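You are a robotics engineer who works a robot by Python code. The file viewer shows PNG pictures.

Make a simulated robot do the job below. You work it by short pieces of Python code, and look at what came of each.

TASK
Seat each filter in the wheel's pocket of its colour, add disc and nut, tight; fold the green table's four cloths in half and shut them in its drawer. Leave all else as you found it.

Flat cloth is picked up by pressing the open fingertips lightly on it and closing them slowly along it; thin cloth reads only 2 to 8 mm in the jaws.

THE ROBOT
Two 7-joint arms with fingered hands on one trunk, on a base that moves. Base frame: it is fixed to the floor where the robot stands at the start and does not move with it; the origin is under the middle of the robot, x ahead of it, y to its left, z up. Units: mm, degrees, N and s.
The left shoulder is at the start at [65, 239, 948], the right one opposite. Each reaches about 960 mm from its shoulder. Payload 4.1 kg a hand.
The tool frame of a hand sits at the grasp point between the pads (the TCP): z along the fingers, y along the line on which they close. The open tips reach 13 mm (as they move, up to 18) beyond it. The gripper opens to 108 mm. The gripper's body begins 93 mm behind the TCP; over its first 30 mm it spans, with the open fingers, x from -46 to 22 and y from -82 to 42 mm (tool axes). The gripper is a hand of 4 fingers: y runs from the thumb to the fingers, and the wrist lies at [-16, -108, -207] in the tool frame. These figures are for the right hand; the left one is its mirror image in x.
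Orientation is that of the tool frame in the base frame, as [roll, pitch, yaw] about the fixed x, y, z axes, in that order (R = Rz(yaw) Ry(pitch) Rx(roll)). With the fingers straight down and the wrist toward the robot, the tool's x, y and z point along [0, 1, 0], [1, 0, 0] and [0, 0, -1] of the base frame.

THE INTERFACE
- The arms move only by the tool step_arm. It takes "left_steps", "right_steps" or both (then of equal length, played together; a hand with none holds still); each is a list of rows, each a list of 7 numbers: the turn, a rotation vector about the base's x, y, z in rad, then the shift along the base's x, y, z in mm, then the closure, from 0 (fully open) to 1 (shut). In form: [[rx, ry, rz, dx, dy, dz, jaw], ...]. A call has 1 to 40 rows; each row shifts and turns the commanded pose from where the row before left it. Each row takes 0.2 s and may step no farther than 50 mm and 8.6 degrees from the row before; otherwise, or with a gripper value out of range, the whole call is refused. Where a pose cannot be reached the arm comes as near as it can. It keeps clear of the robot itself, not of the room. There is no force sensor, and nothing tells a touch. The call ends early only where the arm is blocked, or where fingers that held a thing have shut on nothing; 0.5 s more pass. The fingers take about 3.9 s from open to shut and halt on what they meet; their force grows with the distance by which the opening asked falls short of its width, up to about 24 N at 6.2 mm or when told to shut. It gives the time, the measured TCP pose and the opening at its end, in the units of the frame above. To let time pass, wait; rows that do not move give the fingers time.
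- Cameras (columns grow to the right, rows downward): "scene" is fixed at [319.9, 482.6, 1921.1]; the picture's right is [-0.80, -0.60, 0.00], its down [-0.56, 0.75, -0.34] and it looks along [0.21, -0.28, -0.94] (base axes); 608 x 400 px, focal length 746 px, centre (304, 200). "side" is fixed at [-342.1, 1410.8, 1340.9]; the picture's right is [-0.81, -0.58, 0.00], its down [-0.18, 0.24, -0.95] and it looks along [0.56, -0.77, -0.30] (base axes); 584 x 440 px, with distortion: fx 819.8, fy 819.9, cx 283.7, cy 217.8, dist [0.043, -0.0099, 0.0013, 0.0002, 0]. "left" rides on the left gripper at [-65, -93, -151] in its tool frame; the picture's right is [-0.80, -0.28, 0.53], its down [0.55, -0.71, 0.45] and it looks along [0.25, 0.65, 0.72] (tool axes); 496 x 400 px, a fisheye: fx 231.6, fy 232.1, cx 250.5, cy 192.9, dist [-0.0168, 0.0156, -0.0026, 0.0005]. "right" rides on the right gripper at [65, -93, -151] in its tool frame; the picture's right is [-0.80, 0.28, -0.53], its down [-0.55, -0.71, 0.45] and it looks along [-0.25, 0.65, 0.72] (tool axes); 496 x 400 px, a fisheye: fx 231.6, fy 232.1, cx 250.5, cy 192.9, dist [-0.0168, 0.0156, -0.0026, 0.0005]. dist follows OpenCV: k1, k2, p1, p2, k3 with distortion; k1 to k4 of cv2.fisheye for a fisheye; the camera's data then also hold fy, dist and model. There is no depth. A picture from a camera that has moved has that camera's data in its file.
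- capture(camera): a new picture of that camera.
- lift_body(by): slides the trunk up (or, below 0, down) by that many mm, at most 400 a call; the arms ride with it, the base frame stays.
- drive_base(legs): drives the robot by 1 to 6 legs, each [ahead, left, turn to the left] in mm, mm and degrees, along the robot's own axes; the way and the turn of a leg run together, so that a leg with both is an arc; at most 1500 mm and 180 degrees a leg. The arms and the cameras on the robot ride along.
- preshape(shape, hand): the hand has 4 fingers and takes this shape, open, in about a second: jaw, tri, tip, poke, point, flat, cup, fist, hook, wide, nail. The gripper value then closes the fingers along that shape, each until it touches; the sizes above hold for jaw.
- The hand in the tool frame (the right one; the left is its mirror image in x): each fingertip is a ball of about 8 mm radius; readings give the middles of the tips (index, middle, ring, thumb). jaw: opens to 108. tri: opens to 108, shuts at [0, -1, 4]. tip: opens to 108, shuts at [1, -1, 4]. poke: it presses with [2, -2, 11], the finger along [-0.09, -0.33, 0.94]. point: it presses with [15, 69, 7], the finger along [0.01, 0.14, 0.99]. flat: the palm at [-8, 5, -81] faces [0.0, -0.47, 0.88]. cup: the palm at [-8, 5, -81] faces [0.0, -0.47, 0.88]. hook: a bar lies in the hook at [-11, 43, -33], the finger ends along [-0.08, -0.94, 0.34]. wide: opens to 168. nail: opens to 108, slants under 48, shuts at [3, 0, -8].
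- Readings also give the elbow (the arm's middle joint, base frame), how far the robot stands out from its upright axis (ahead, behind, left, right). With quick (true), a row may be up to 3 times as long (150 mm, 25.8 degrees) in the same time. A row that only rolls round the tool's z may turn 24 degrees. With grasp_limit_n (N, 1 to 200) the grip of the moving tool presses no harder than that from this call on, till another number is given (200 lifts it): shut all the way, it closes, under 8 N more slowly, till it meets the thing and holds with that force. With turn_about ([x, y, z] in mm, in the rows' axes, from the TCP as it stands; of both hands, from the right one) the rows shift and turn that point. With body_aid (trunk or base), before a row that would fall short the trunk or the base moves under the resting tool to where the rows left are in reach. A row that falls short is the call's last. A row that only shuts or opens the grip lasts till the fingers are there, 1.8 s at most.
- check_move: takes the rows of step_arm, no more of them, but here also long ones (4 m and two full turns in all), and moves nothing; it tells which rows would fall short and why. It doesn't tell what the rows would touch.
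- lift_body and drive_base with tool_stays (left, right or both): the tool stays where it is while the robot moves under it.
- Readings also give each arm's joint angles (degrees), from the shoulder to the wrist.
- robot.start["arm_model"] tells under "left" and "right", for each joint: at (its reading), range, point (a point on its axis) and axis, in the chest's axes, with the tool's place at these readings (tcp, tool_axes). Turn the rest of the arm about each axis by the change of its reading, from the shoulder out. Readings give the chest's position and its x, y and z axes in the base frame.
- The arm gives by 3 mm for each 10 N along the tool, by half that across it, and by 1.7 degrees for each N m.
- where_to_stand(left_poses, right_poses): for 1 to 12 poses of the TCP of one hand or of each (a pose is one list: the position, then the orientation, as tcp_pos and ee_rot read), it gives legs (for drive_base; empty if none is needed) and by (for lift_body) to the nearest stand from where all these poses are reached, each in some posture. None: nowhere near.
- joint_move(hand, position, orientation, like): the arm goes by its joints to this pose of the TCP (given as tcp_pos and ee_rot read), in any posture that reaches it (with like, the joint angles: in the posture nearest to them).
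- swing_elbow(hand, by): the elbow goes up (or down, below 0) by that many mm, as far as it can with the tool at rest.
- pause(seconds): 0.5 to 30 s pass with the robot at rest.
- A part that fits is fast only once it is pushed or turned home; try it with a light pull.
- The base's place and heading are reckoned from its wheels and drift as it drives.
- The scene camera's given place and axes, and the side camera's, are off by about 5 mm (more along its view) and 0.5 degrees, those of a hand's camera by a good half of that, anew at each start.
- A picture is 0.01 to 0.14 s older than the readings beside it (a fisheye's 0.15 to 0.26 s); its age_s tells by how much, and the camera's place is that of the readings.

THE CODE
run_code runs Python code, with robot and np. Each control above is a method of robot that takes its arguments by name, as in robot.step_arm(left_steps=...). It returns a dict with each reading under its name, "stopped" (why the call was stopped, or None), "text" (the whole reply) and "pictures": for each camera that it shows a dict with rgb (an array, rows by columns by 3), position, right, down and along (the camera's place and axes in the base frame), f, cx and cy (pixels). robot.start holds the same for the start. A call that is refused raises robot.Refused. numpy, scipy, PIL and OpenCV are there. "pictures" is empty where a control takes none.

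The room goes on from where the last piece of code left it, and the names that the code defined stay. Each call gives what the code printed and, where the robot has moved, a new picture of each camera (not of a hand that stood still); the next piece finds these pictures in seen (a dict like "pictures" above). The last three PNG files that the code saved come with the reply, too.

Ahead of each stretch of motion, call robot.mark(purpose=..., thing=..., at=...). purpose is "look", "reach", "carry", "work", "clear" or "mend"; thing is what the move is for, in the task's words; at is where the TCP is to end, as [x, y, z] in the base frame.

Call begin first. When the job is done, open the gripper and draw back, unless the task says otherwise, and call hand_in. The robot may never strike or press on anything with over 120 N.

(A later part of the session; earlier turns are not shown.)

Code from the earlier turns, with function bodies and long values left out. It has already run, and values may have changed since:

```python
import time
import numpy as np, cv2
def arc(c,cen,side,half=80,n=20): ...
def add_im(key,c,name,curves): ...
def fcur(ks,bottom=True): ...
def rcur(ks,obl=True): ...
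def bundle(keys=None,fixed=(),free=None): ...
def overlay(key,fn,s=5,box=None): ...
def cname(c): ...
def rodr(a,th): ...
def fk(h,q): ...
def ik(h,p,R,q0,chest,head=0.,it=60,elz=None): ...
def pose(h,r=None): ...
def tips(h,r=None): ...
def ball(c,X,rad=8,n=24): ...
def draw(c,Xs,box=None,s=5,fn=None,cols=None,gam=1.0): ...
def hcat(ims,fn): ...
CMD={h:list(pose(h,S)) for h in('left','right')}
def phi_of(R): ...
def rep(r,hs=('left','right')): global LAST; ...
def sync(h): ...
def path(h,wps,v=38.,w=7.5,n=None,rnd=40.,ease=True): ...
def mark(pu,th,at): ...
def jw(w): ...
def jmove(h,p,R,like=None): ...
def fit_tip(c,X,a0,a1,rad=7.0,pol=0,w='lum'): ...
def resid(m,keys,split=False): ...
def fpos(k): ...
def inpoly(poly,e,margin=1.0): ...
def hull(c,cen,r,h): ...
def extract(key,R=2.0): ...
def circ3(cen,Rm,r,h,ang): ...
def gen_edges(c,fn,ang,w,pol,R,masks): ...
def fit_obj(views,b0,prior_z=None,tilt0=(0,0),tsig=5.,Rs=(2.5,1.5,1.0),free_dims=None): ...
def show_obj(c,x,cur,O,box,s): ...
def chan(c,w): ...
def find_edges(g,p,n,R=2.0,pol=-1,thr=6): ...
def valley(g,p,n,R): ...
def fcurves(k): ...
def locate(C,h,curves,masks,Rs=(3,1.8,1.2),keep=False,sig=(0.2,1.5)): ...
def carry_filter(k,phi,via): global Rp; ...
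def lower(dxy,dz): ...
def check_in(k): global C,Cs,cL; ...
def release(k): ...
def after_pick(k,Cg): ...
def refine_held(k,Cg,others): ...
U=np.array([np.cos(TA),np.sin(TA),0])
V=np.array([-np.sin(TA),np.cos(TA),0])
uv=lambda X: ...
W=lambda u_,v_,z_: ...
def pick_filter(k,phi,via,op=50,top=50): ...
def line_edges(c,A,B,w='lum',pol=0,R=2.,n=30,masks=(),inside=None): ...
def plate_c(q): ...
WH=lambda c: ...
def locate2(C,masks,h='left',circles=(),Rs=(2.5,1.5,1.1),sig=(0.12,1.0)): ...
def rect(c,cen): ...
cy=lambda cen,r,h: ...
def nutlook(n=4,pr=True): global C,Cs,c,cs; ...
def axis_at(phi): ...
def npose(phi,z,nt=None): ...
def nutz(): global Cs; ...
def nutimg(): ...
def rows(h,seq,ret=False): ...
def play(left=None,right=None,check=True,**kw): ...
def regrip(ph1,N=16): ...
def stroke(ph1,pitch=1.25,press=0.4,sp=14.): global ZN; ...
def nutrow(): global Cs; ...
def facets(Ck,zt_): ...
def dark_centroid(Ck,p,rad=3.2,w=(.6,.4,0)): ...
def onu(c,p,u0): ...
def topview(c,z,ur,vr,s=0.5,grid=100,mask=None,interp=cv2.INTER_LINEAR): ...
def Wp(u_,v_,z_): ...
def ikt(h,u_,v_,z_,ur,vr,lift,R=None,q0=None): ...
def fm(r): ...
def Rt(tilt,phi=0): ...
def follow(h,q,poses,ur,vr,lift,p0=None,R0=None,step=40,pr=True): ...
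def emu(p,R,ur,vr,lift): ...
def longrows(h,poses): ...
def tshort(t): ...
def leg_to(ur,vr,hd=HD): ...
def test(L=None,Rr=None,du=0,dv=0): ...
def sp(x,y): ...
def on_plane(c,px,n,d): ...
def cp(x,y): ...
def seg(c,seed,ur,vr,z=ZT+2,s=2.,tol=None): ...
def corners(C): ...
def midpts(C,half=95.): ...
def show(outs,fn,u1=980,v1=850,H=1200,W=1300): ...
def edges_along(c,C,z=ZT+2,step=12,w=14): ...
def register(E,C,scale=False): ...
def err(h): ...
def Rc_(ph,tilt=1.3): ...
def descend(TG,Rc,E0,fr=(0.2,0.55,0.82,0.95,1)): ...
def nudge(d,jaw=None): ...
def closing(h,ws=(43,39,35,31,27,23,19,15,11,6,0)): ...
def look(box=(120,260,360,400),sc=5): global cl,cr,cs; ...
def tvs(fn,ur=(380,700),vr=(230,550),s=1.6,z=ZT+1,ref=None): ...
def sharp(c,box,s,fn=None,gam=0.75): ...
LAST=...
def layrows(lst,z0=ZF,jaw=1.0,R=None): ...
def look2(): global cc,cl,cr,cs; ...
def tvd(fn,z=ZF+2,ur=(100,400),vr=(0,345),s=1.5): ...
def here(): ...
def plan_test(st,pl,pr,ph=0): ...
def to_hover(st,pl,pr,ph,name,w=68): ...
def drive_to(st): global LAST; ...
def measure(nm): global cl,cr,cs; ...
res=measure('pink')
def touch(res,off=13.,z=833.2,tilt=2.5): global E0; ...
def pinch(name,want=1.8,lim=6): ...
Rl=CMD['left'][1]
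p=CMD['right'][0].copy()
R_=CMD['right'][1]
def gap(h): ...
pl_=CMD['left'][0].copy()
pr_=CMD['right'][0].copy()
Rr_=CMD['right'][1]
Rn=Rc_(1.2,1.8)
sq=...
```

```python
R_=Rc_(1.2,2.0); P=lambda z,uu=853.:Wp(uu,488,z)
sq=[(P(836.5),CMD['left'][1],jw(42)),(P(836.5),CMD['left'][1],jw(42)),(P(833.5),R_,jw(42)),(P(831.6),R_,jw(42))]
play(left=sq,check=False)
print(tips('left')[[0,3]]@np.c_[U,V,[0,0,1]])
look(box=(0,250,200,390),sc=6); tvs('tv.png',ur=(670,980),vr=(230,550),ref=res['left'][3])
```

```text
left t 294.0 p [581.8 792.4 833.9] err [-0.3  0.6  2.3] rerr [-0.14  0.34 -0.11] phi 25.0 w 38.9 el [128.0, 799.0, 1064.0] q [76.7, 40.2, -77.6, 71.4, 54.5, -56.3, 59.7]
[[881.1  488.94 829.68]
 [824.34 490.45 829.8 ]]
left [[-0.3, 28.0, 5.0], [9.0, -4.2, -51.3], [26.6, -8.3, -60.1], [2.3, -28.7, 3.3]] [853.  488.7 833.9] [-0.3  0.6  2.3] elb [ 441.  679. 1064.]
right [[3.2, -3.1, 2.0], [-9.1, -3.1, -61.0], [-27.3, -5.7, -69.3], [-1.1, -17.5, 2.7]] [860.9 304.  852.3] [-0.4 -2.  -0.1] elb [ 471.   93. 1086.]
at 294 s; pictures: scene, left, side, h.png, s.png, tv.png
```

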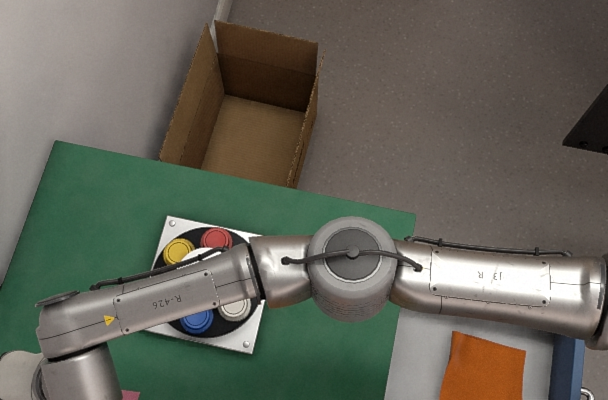

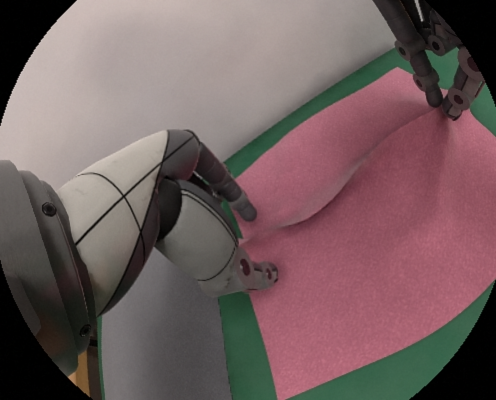

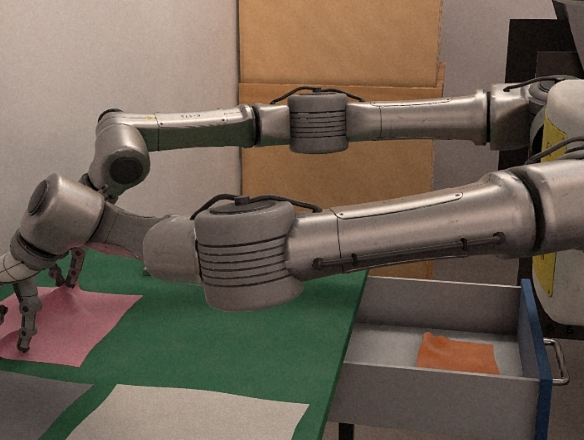

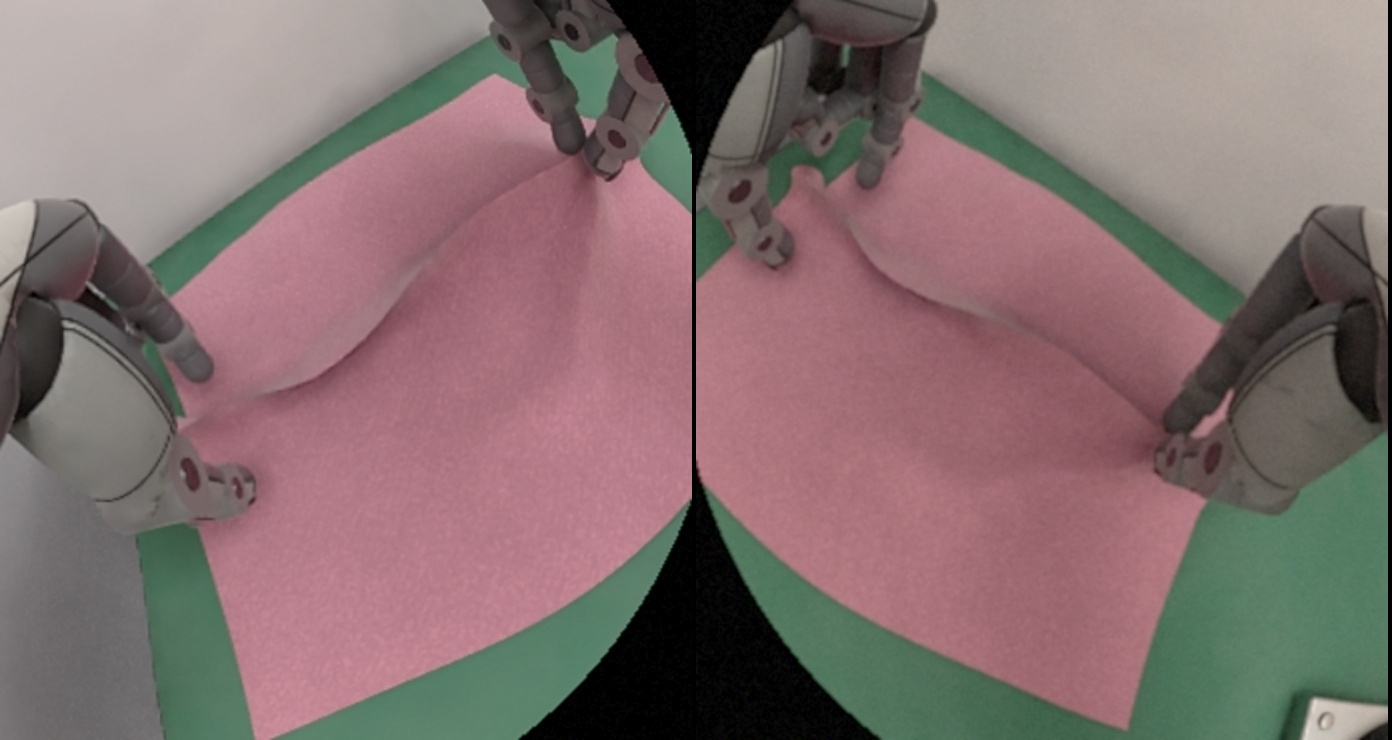

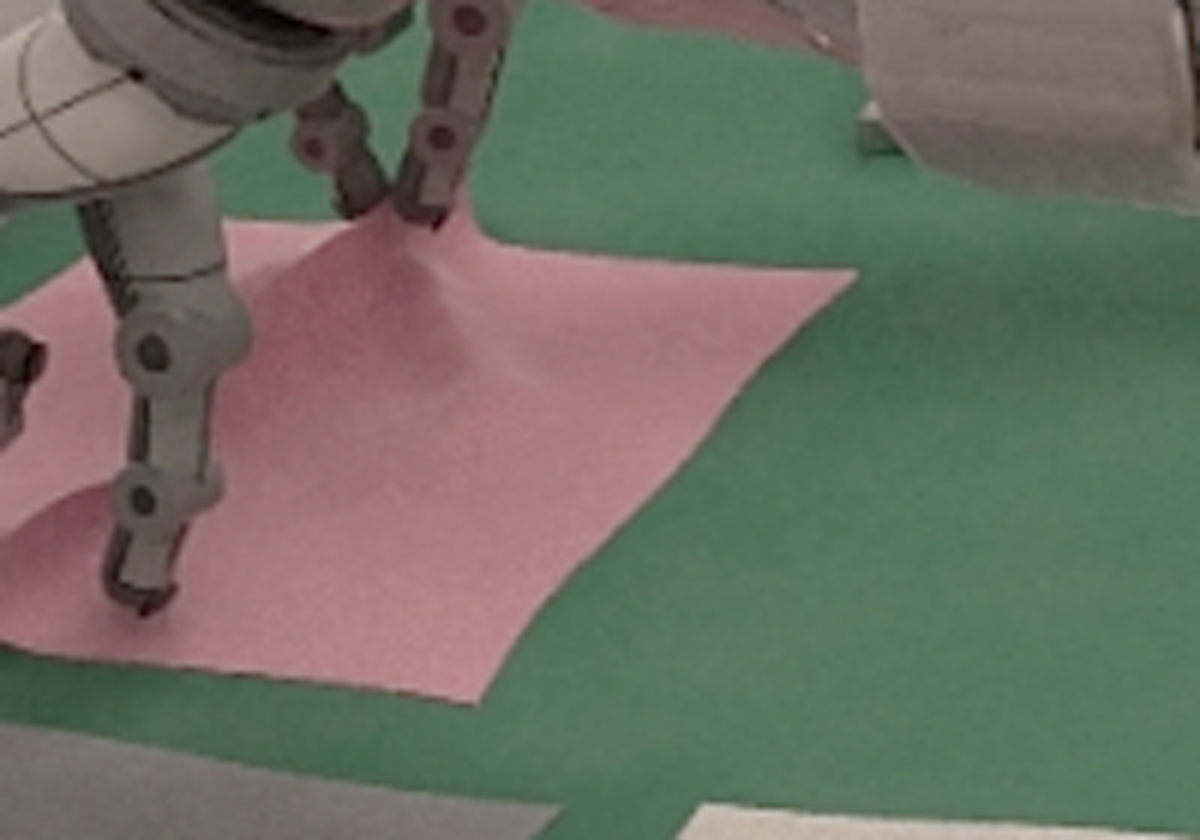

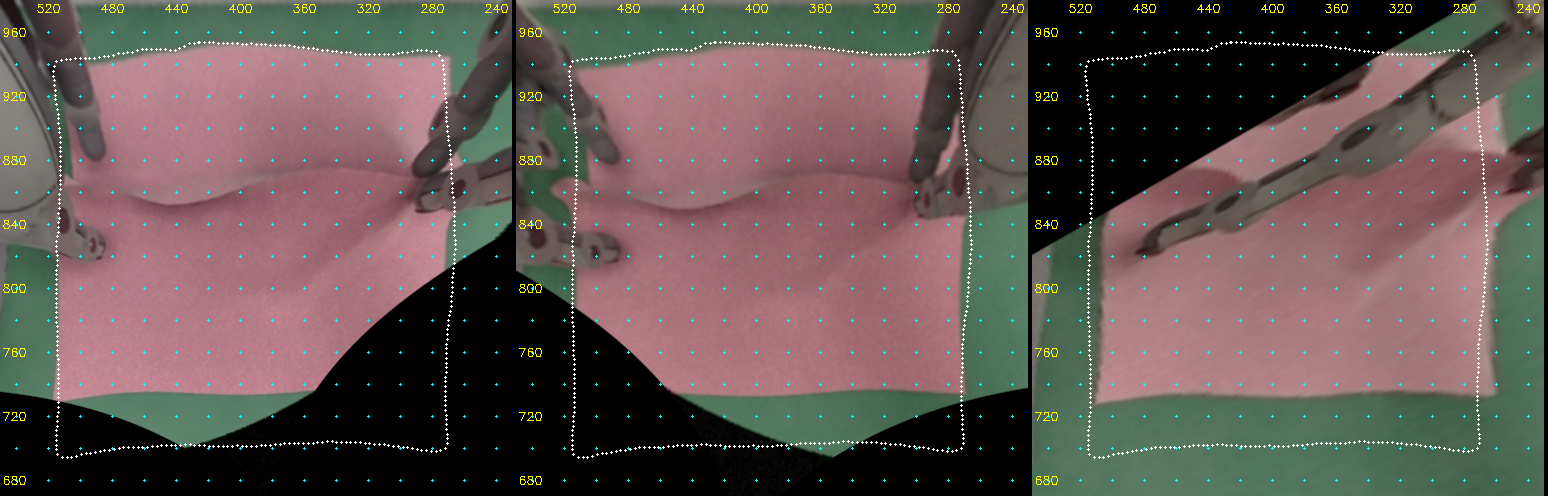

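```python
p=CMD['left'][0]+np.array([0,0,0.6]); R_=Rc_(1.2,3.5)
play(left=[(p,R_,jw(42)),(p,R_,1.0),(p,R_,1.0)],check=False,grasp_limit_n=5)
if LAST['stopped']: sync('left'); sync('right')
print(gap('left'),gap('right'))
look(box=(0,250,200,390),sc=6); tvs('tv.png',ur=(670,980),vr=(230,550),ref=res['left'][3])
```

```text
left t 297.4 p [581.9 791.1 834.8] err [-0.2 -0.7  2.6] rerr [-0.16  0.04 -0.21] phi 24.9 w 0.0 el [123.0, 803.0, 1061.0] q [75.9, 40.8, -77.5, 73.1, 51.7, -55.5, 61.9]
11.9 15.0
left [[-1.4, 2.1, 4.2], [9.0, -3.2, -58.6], [26.9, -8.2, -66.4], [-1.3, -9.8, 5.0]] [852.5 487.5 834.8] [-0.2 -0.7  2.6] elb [ 438.  684. 1061.]
right [[3.2, -3.1, 2.0], [-9.1, -3.1, -61.0], [-27.3, -5.7, -69.3], [-1.1, -17.5, 2.7]] [860.8 303.9 852.4] [-0.5 -2.2  0. ] elb [ 471.   93. 1086.]
at 297 s; pictures: scene, left, side, h.png, s.png, tv.png
```

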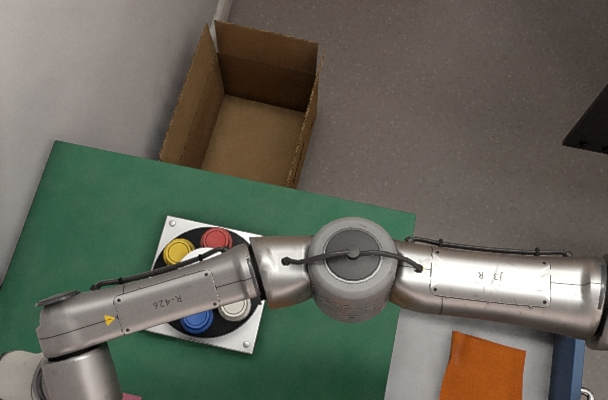

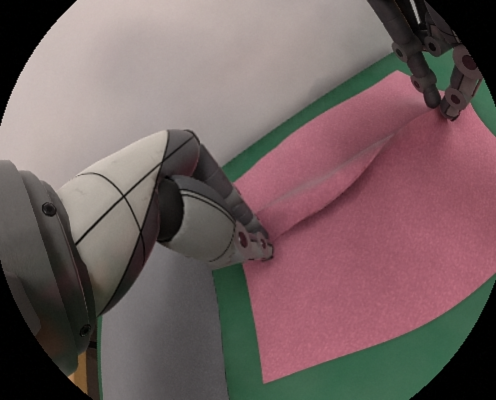

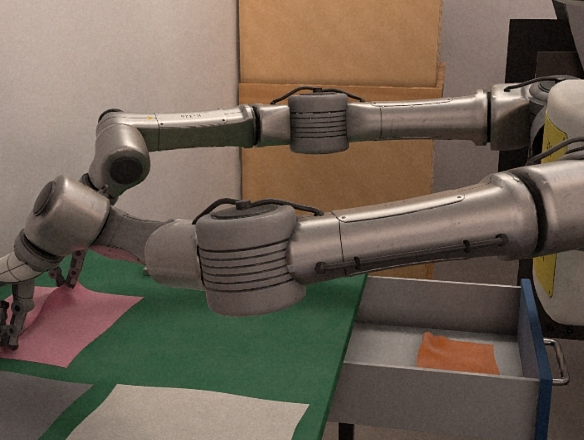

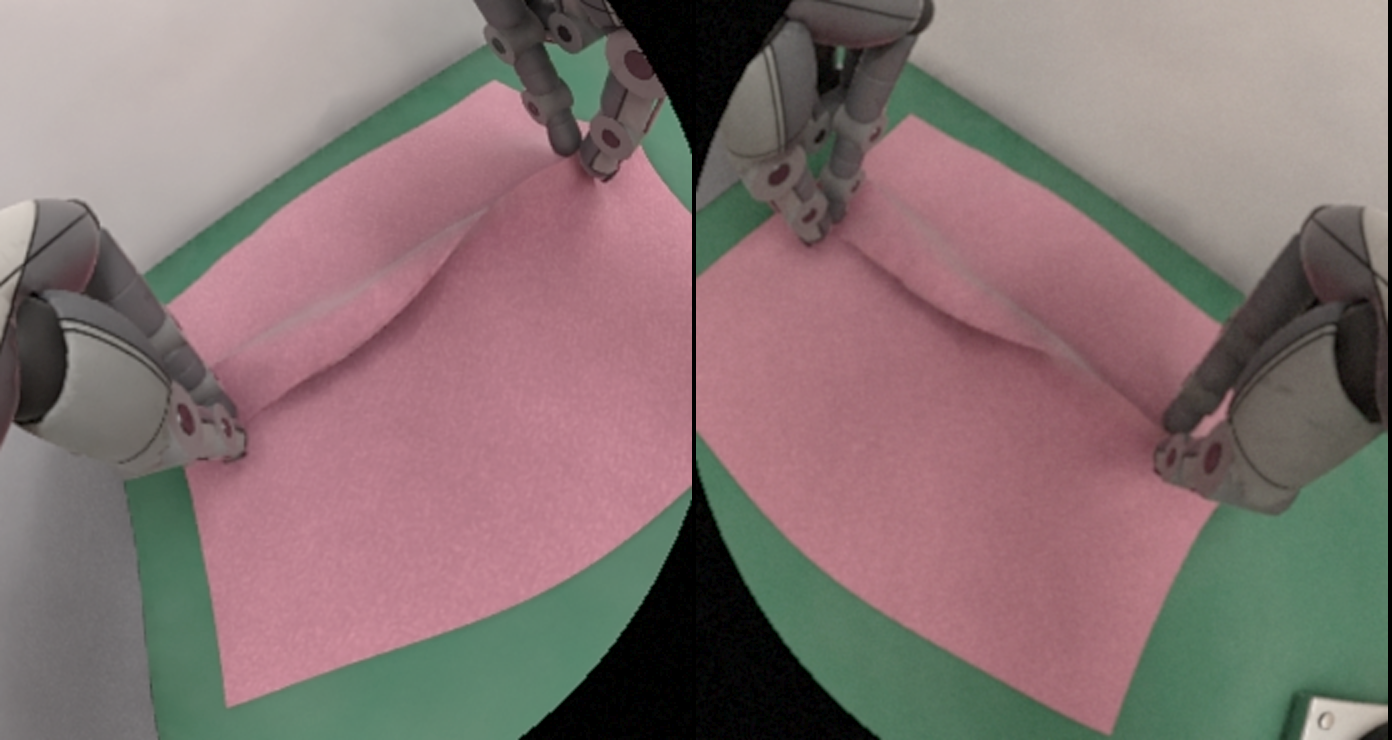

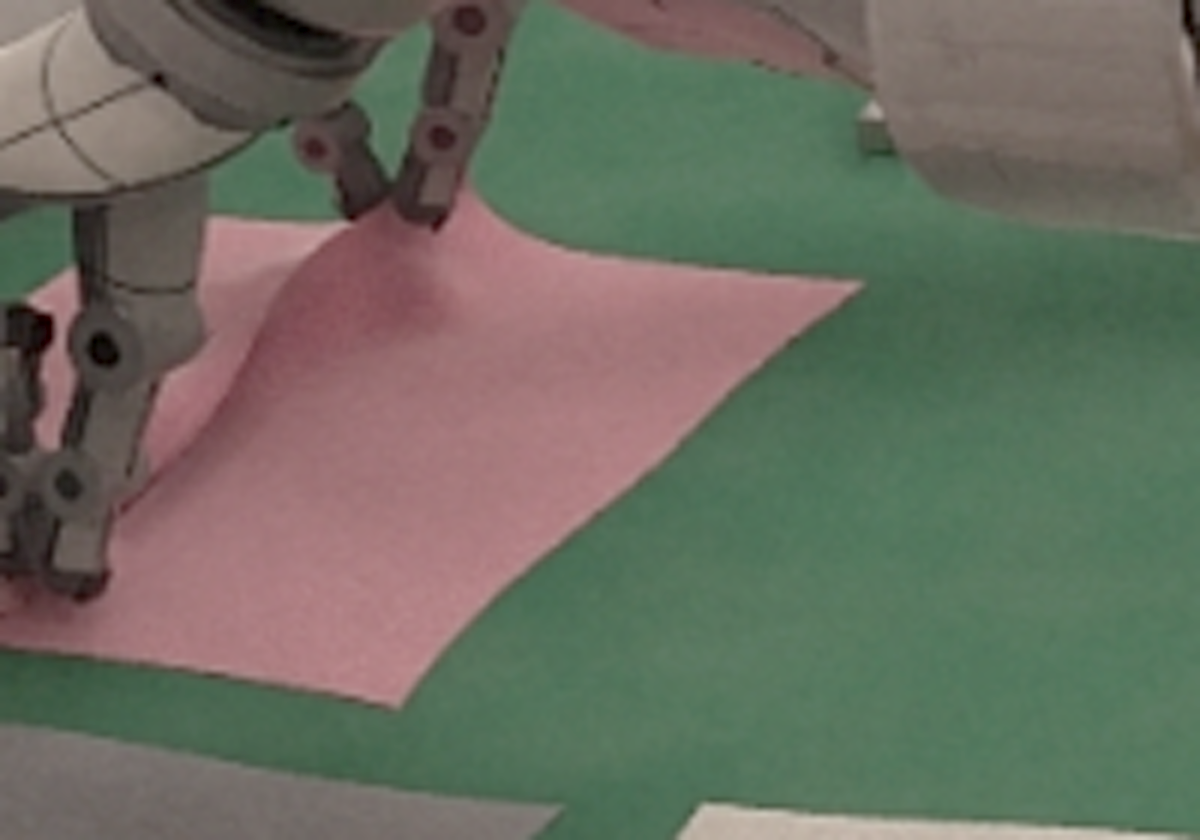

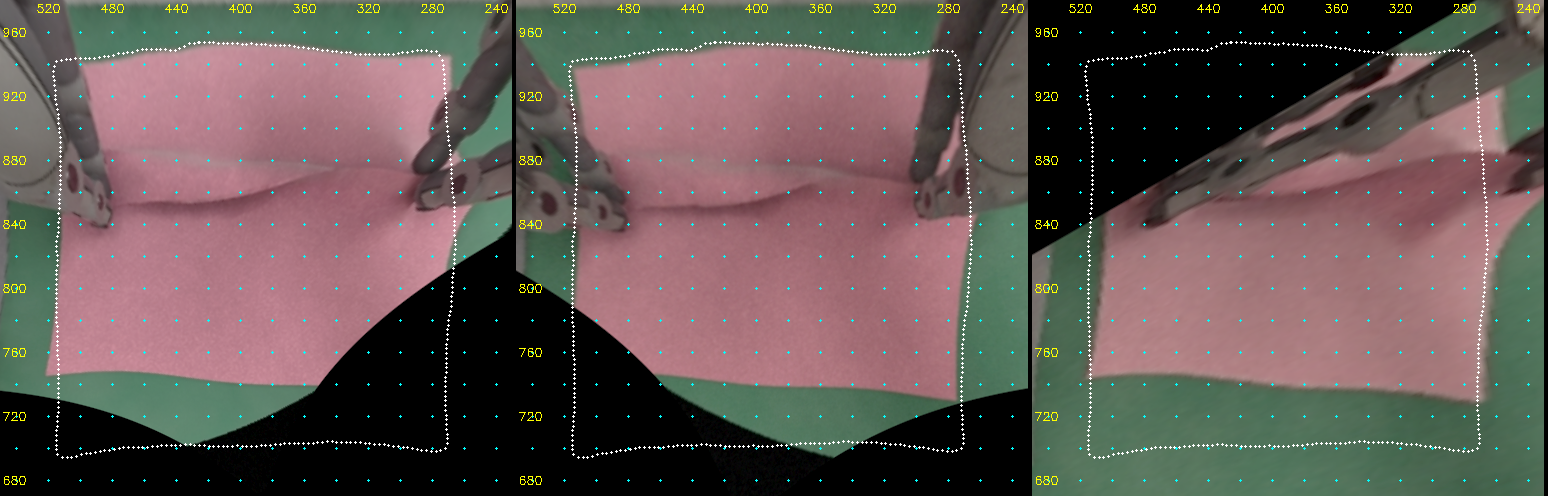

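```python
mark('mend','pink cloth',Wp(853,486,834))
pl_=CMD['left'][0].copy(); pr_=CMD['right'][0].copy()
sq={'left':[(pl_+[0,0,0.3],Rc_(1.2,t),jw(w)) for t,w in ((3.5,14),(3.3,20),(3.0,26),(2.7,32),(2.4,38),(2.2,44),(2.0,48),(2.0,48))],
    'right':[(pr_+[0,0,-d],Rr_,1.0) for d in (1,2,3,4,5,6,6,6)]}
play(**sq,check=False)
if LAST['stopped']: sync('left'); sync('right')
print(gap('left'),gap('right'),tips('left')[[0,3]]@np.c_[U,V,[0,0,1]])
look(box=(0,250,200,390),sc=6); tvs('tv.png',ur=(670,980),vr=(230,550),ref=res['left'][3])
```

```text
left t 299.5 p [583.1 791.8 832.8] err [ 1.  -0.   0.3] rerr [-0.11 -0.2   0.09] phi 25.2 w 58.7 el [127.0, 800.0, 1062.0] q [76.4, 40.2, -77.4, 71.7, 53.6, -56.1, 60.6]
right t 299.5 p [664.1 626.9 845.6] err [-0.2 -1.9 -0.8] rerr [-0.1   0.19 -0.11] phi 25.0 w 5.7 el [393.0, 276.0, 1083.0] q [85.9, 17.6, -66.8, 31.7, -118.6, 56.5, -144.4]
72.5 15.0 [[888.42 488.7  830.26]
 [815.93 491.06 829.29]]
left [[0.3, 34.4, 3.8], [8.2, -4.3, -51.4], [26.9, -7.8, -59.4], [4.3, -38.0, 2.1]] [853.9 487.6 832.8] [ 1.  -0.   0.3] elb [ 440.  680. 1062.]
right [[3.2, -3.1, 2.0], [-9.1, -3.1, -61.0], [-27.3, -5.7, -69.3], [-1.1, -17.5, 2.7]] [861.2 304.  845.6] [-0.2 -1.9 -0.8] elb [ 471.   93. 1083.]
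at 300 s; pictures: scene, right, left, side, h.png, s.png, tv.png
```

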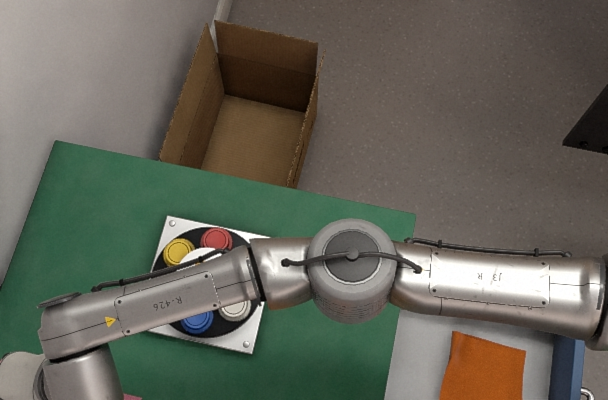

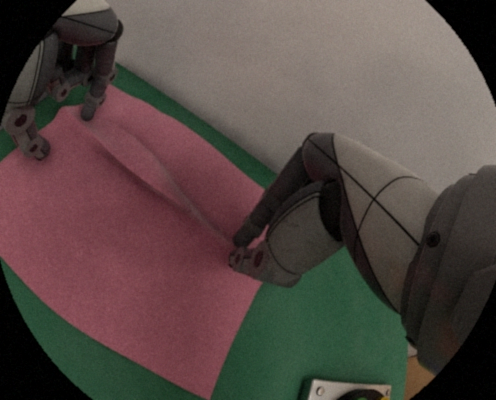

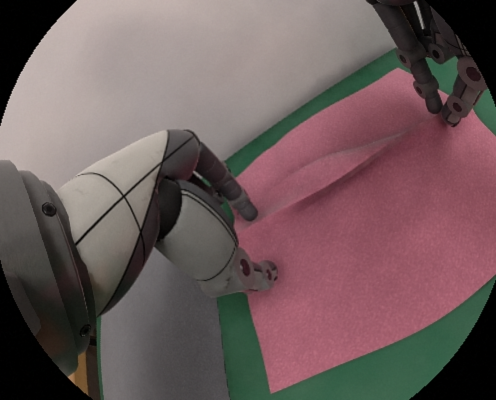

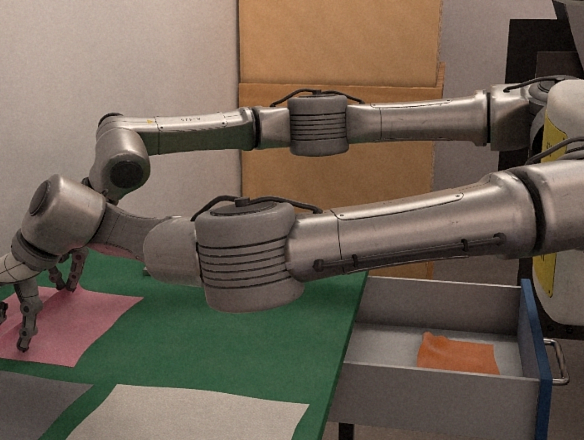

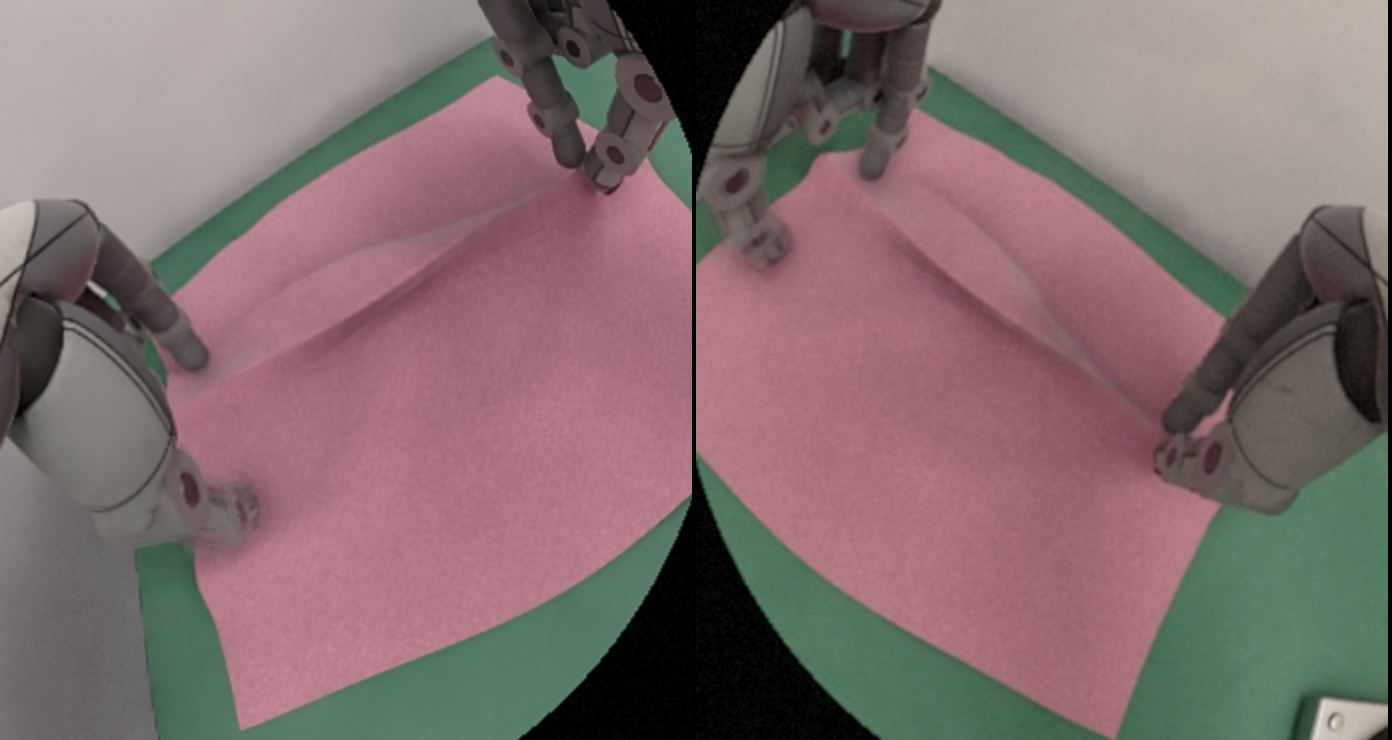

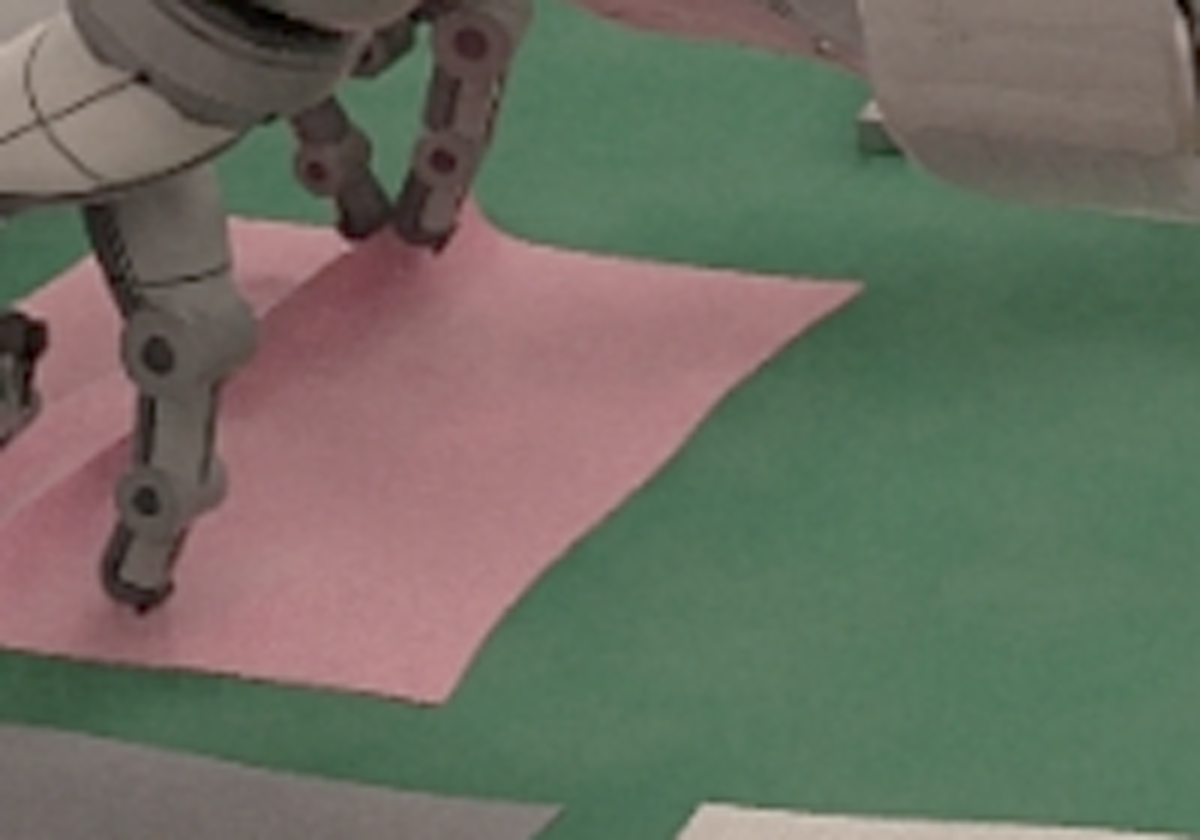

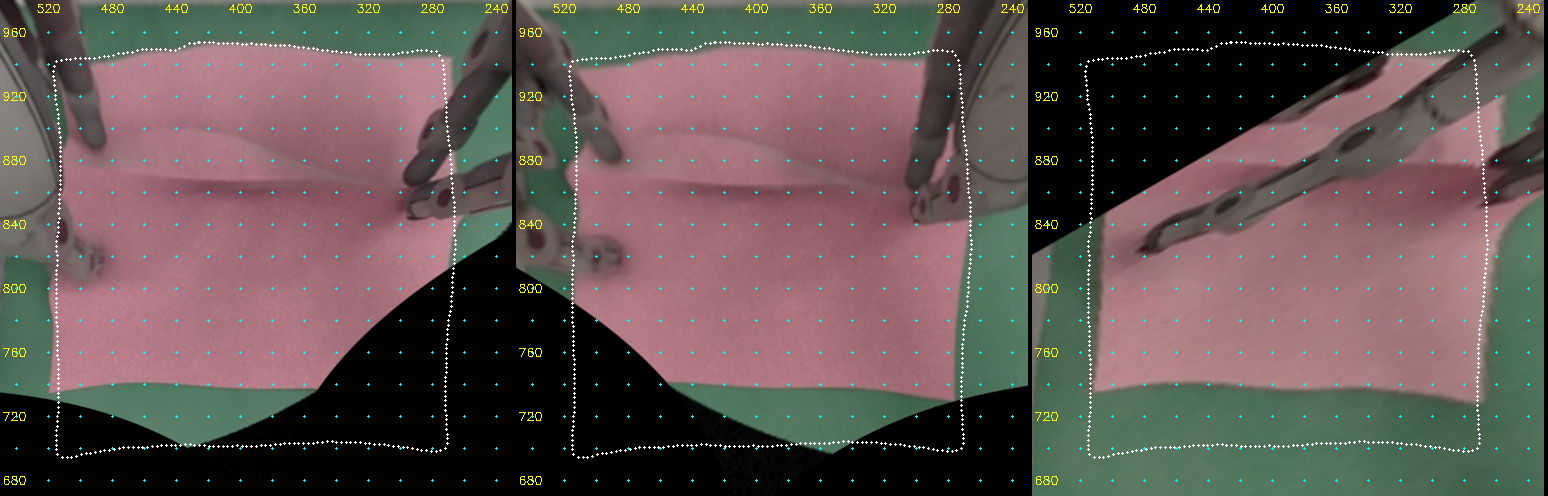

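```python
mark('mend','pink cloth',Wp(800,486,836))
def thumb_pose(ut,v_,tilt,press,w=48,zt_=2.6,ph=1.2):
    R_=Rc_(ph,tilt); t=R_@np.array([3.,-(w/2+8),zt_]); return Wp(ut,v_,829.8-press)-t,R_
sq=[(*thumb_pose(822-d,490.5,t,1.6),jw(48)) for d,t in ((0,5),(3,9),(10,10),(19,10),(28,10),(37,10),(45,10),(51,10),(54,10))]
play(left=sq)
if LAST['stopped']: sync('left'); sync('right')
print(gap('left'),gap('right'),tips('left')[[0,3]]@np.c_[U,V,[0,0,1]])
look(box=(0,250,200,390),sc=6); tvs('tv.png',ur=(670,980),vr=(230,550),ref=res['left'][3])
```

```text
left t 302.5 p [532.8 770.5 836.5] err [-0.   0.4  0.2] rerr [0.03 0.14 0.19] phi 25.3 w 38.7 el [74.0, 841.0, 1049.0] q [70.5, 48.8, -77.0, 92.3, 35.9, -59.5, 76.6]
50.3 15.0 [[827.64 488.62 838.2 ]
 [777.86 488.92 830.73]]
left [[-0.6, 28.2, 3.2], [9.4, -4.2, -53.1], [26.5, -6.2, -60.7], [0.9, -22.1, 2.0]] [799.3 488.5 836.5] [-0.   0.4  0.2] elb [ 408.  739. 1049.]
right [[3.2, -3.1, 2.0], [-9.1, -3.1, -61.0], [-27.3, -5.7, -69.3], [-1.1, -17.5, 2.7]] [861.1 304.2 845.5] [-0.3 -1.8 -0.9] elb [ 471.   94. 1083.]
at 303 s; pictures: scene, left, side, h.png, s.png, tv.png
```

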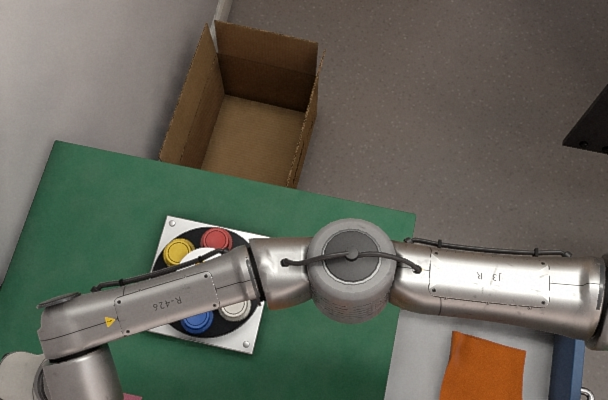

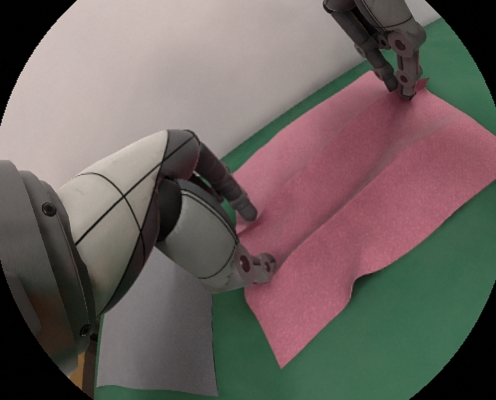

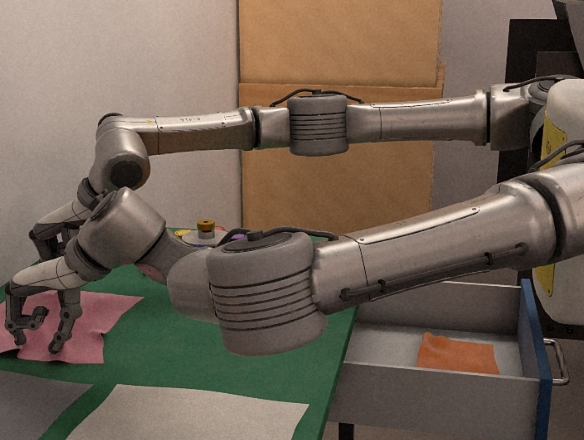

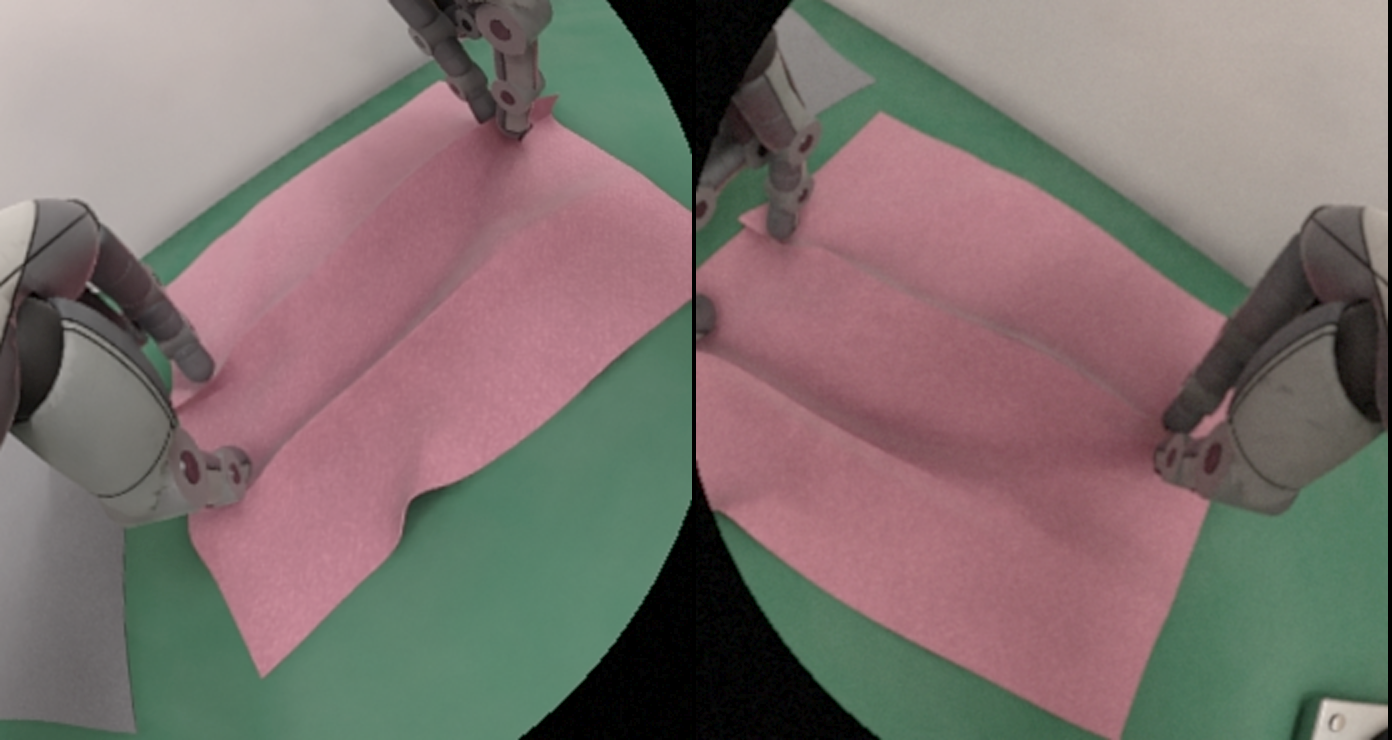

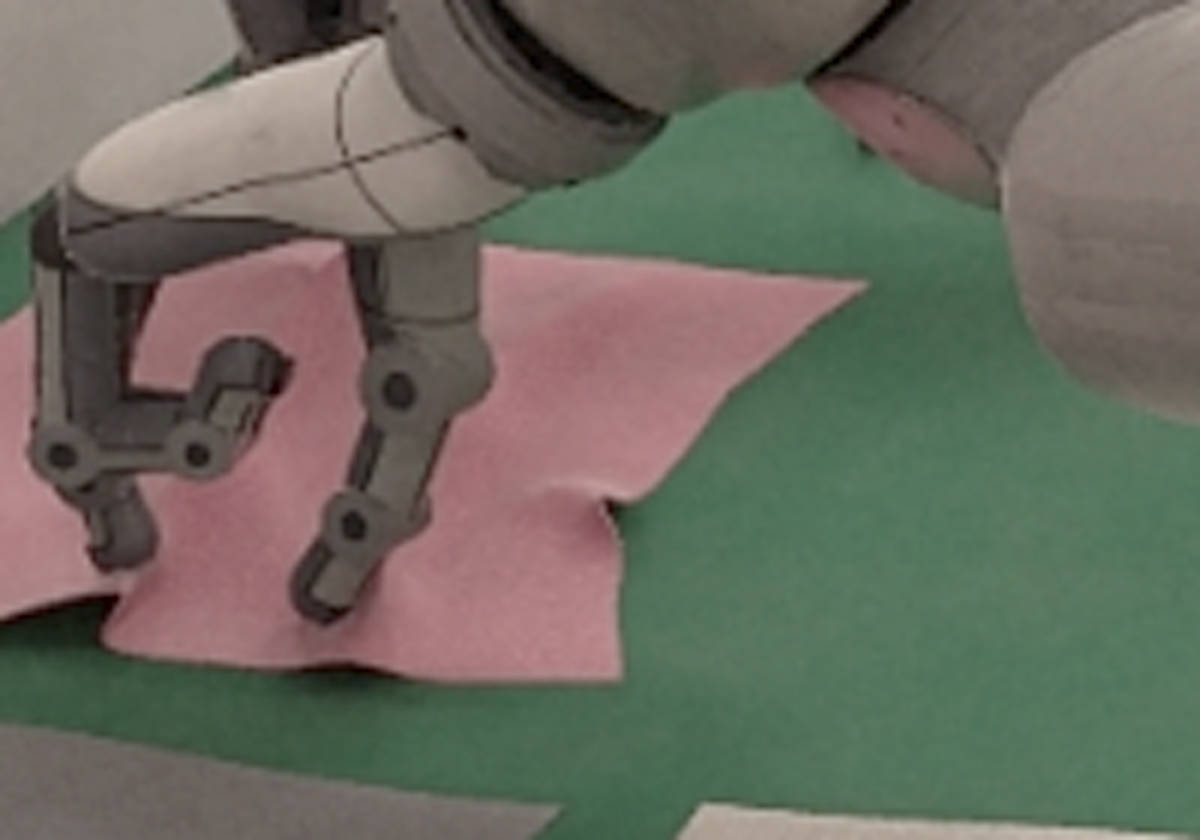

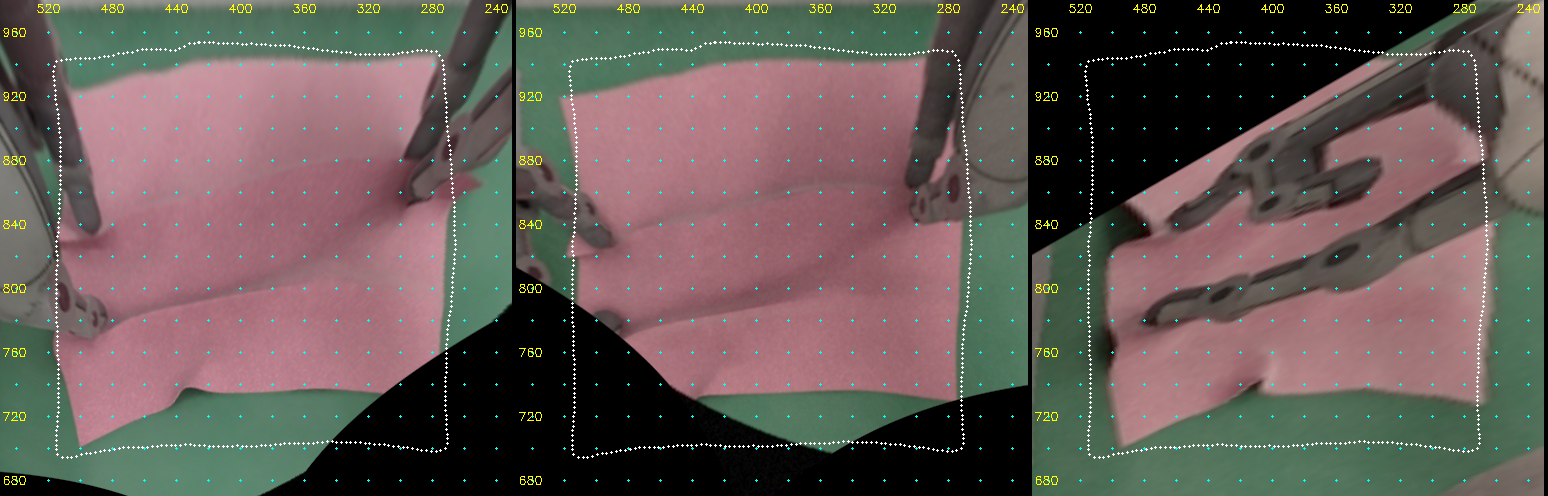

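```python
mark('mend','pink cloth',Wp(806,487,833))
p=CMD['left'][0].copy(); Rn=Rc_(3,0.8)
sq=[(p+[0,0,8],Rc_(2,8),jw(40)),(p+Wp(8,0,14),Rc_(2,5),jw(36)),(Wp(820,487,851),Rc_(3,2),jw(36)),(Wp(826,487,846),Rn,jw(36)),(Wp(826,487,837),Rn,jw(36)),(Wp(826,487,832.5),Rn,jw(36)),(Wp(826,487,830.6),Rn,jw(36))]
play(left=sq)
if LAST['stopped']: sync('left'); sync('right')
print(gap('left'),gap('right'),tips('left')[[0,3]]@np.c_[U,V,[0,0,1]],LAST['left_fingertips'])
```

```text
left t 304.7 p [557.9 779.7 833.2] err [ 0.1 -0.2  2.6] rerr [-0.22 -0.21 -0.09] phi 26.8 w 36.5 el [112.0, 814.0, 1066.0] q [75.5, 43.2, -77.6, 79.2, 52.0, -59.6, 66.0]
51.0 15.0 [[851.37 488.45 830.4 ]
 [800.37 487.16 829.89]] [[0.4, 25.4, 3.2], [8.7, -4.2, -50.8], [27.8, -7.5, -60.7], [1.7, -25.6, 2.9]]
at 305 s; pictures: scene, left, side
```

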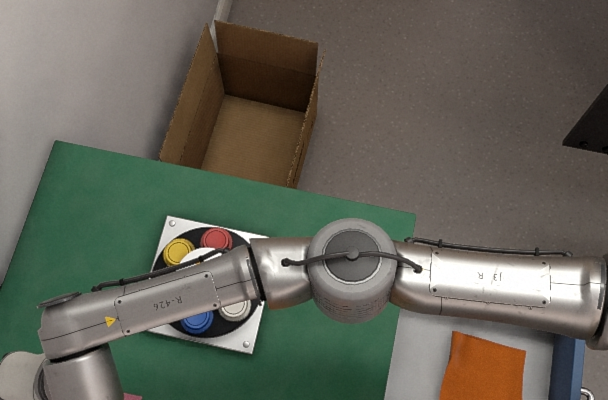

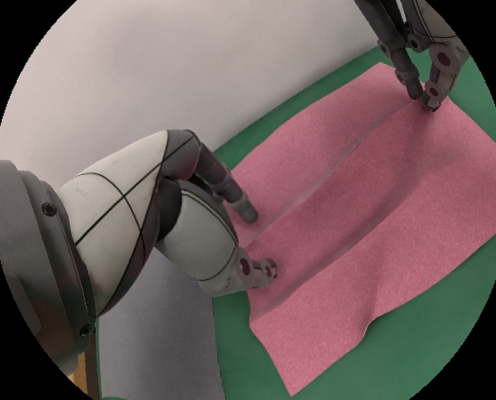

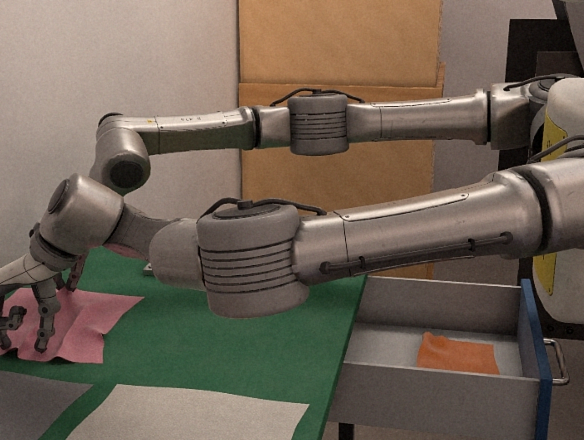

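```python
p=CMD['left'][0].copy(); Rn=Rc_(3,0.1)
sq=[(p+Wp(-d,0,0),Rn,jw(w)) for d,w in ((0,36),(1.5,41),(3,46),(4.5,51),(6,56),(7.5,61),(9,66),(9,66),(9,66))]
play(left=sq,check=False)
if LAST['stopped']: sync('left'); sync('right')
time.sleep(0.5) if 'time' in globals() else None
print(gap('left'),gap('right'),tips('left')[[0,3]]@np.c_[U,V,[0,0,1]])
look(box=(0,250,200,390),sc=6); tvs('tv.png',ur=(670,980),vr=(230,550),ref=res['left'][3])
```

```text
left t 307.0 p [550.  775.7 832.5] err [ 0.4 -0.6  1.9] rerr [ 0.06 -0.17 -0.09] phi 26.8 w 62.5 el [108.0, 817.0, 1066.0] q [75.3, 43.9, -77.5, 81.3, 51.9, -60.9, 66.7]
76.5 15.0 [[853.99 488.49 828.89]
 [777.47 488.82 829.29]]
left [[0.3, 36.9, 3.8], [9.4, -3.6, -54.7], [27.3, -7.0, -64.1], [4.5, -39.5, 3.0]] [817.1 486.3 832.5] [ 0.4 -0.6  1.9] elb [ 430.  703. 1066.]
right [[3.2, -3.1, 2.0], [-9.1, -3.1, -61.0], [-27.3, -5.7, -69.3], [-1.1, -17.5, 2.7]] [860.9 304.2 845.8] [-0.5 -1.9 -0.6] elb [ 471.   94. 1084.]
at 307 s; pictures: scene, left, side, h.png, s.png, tv.png
```

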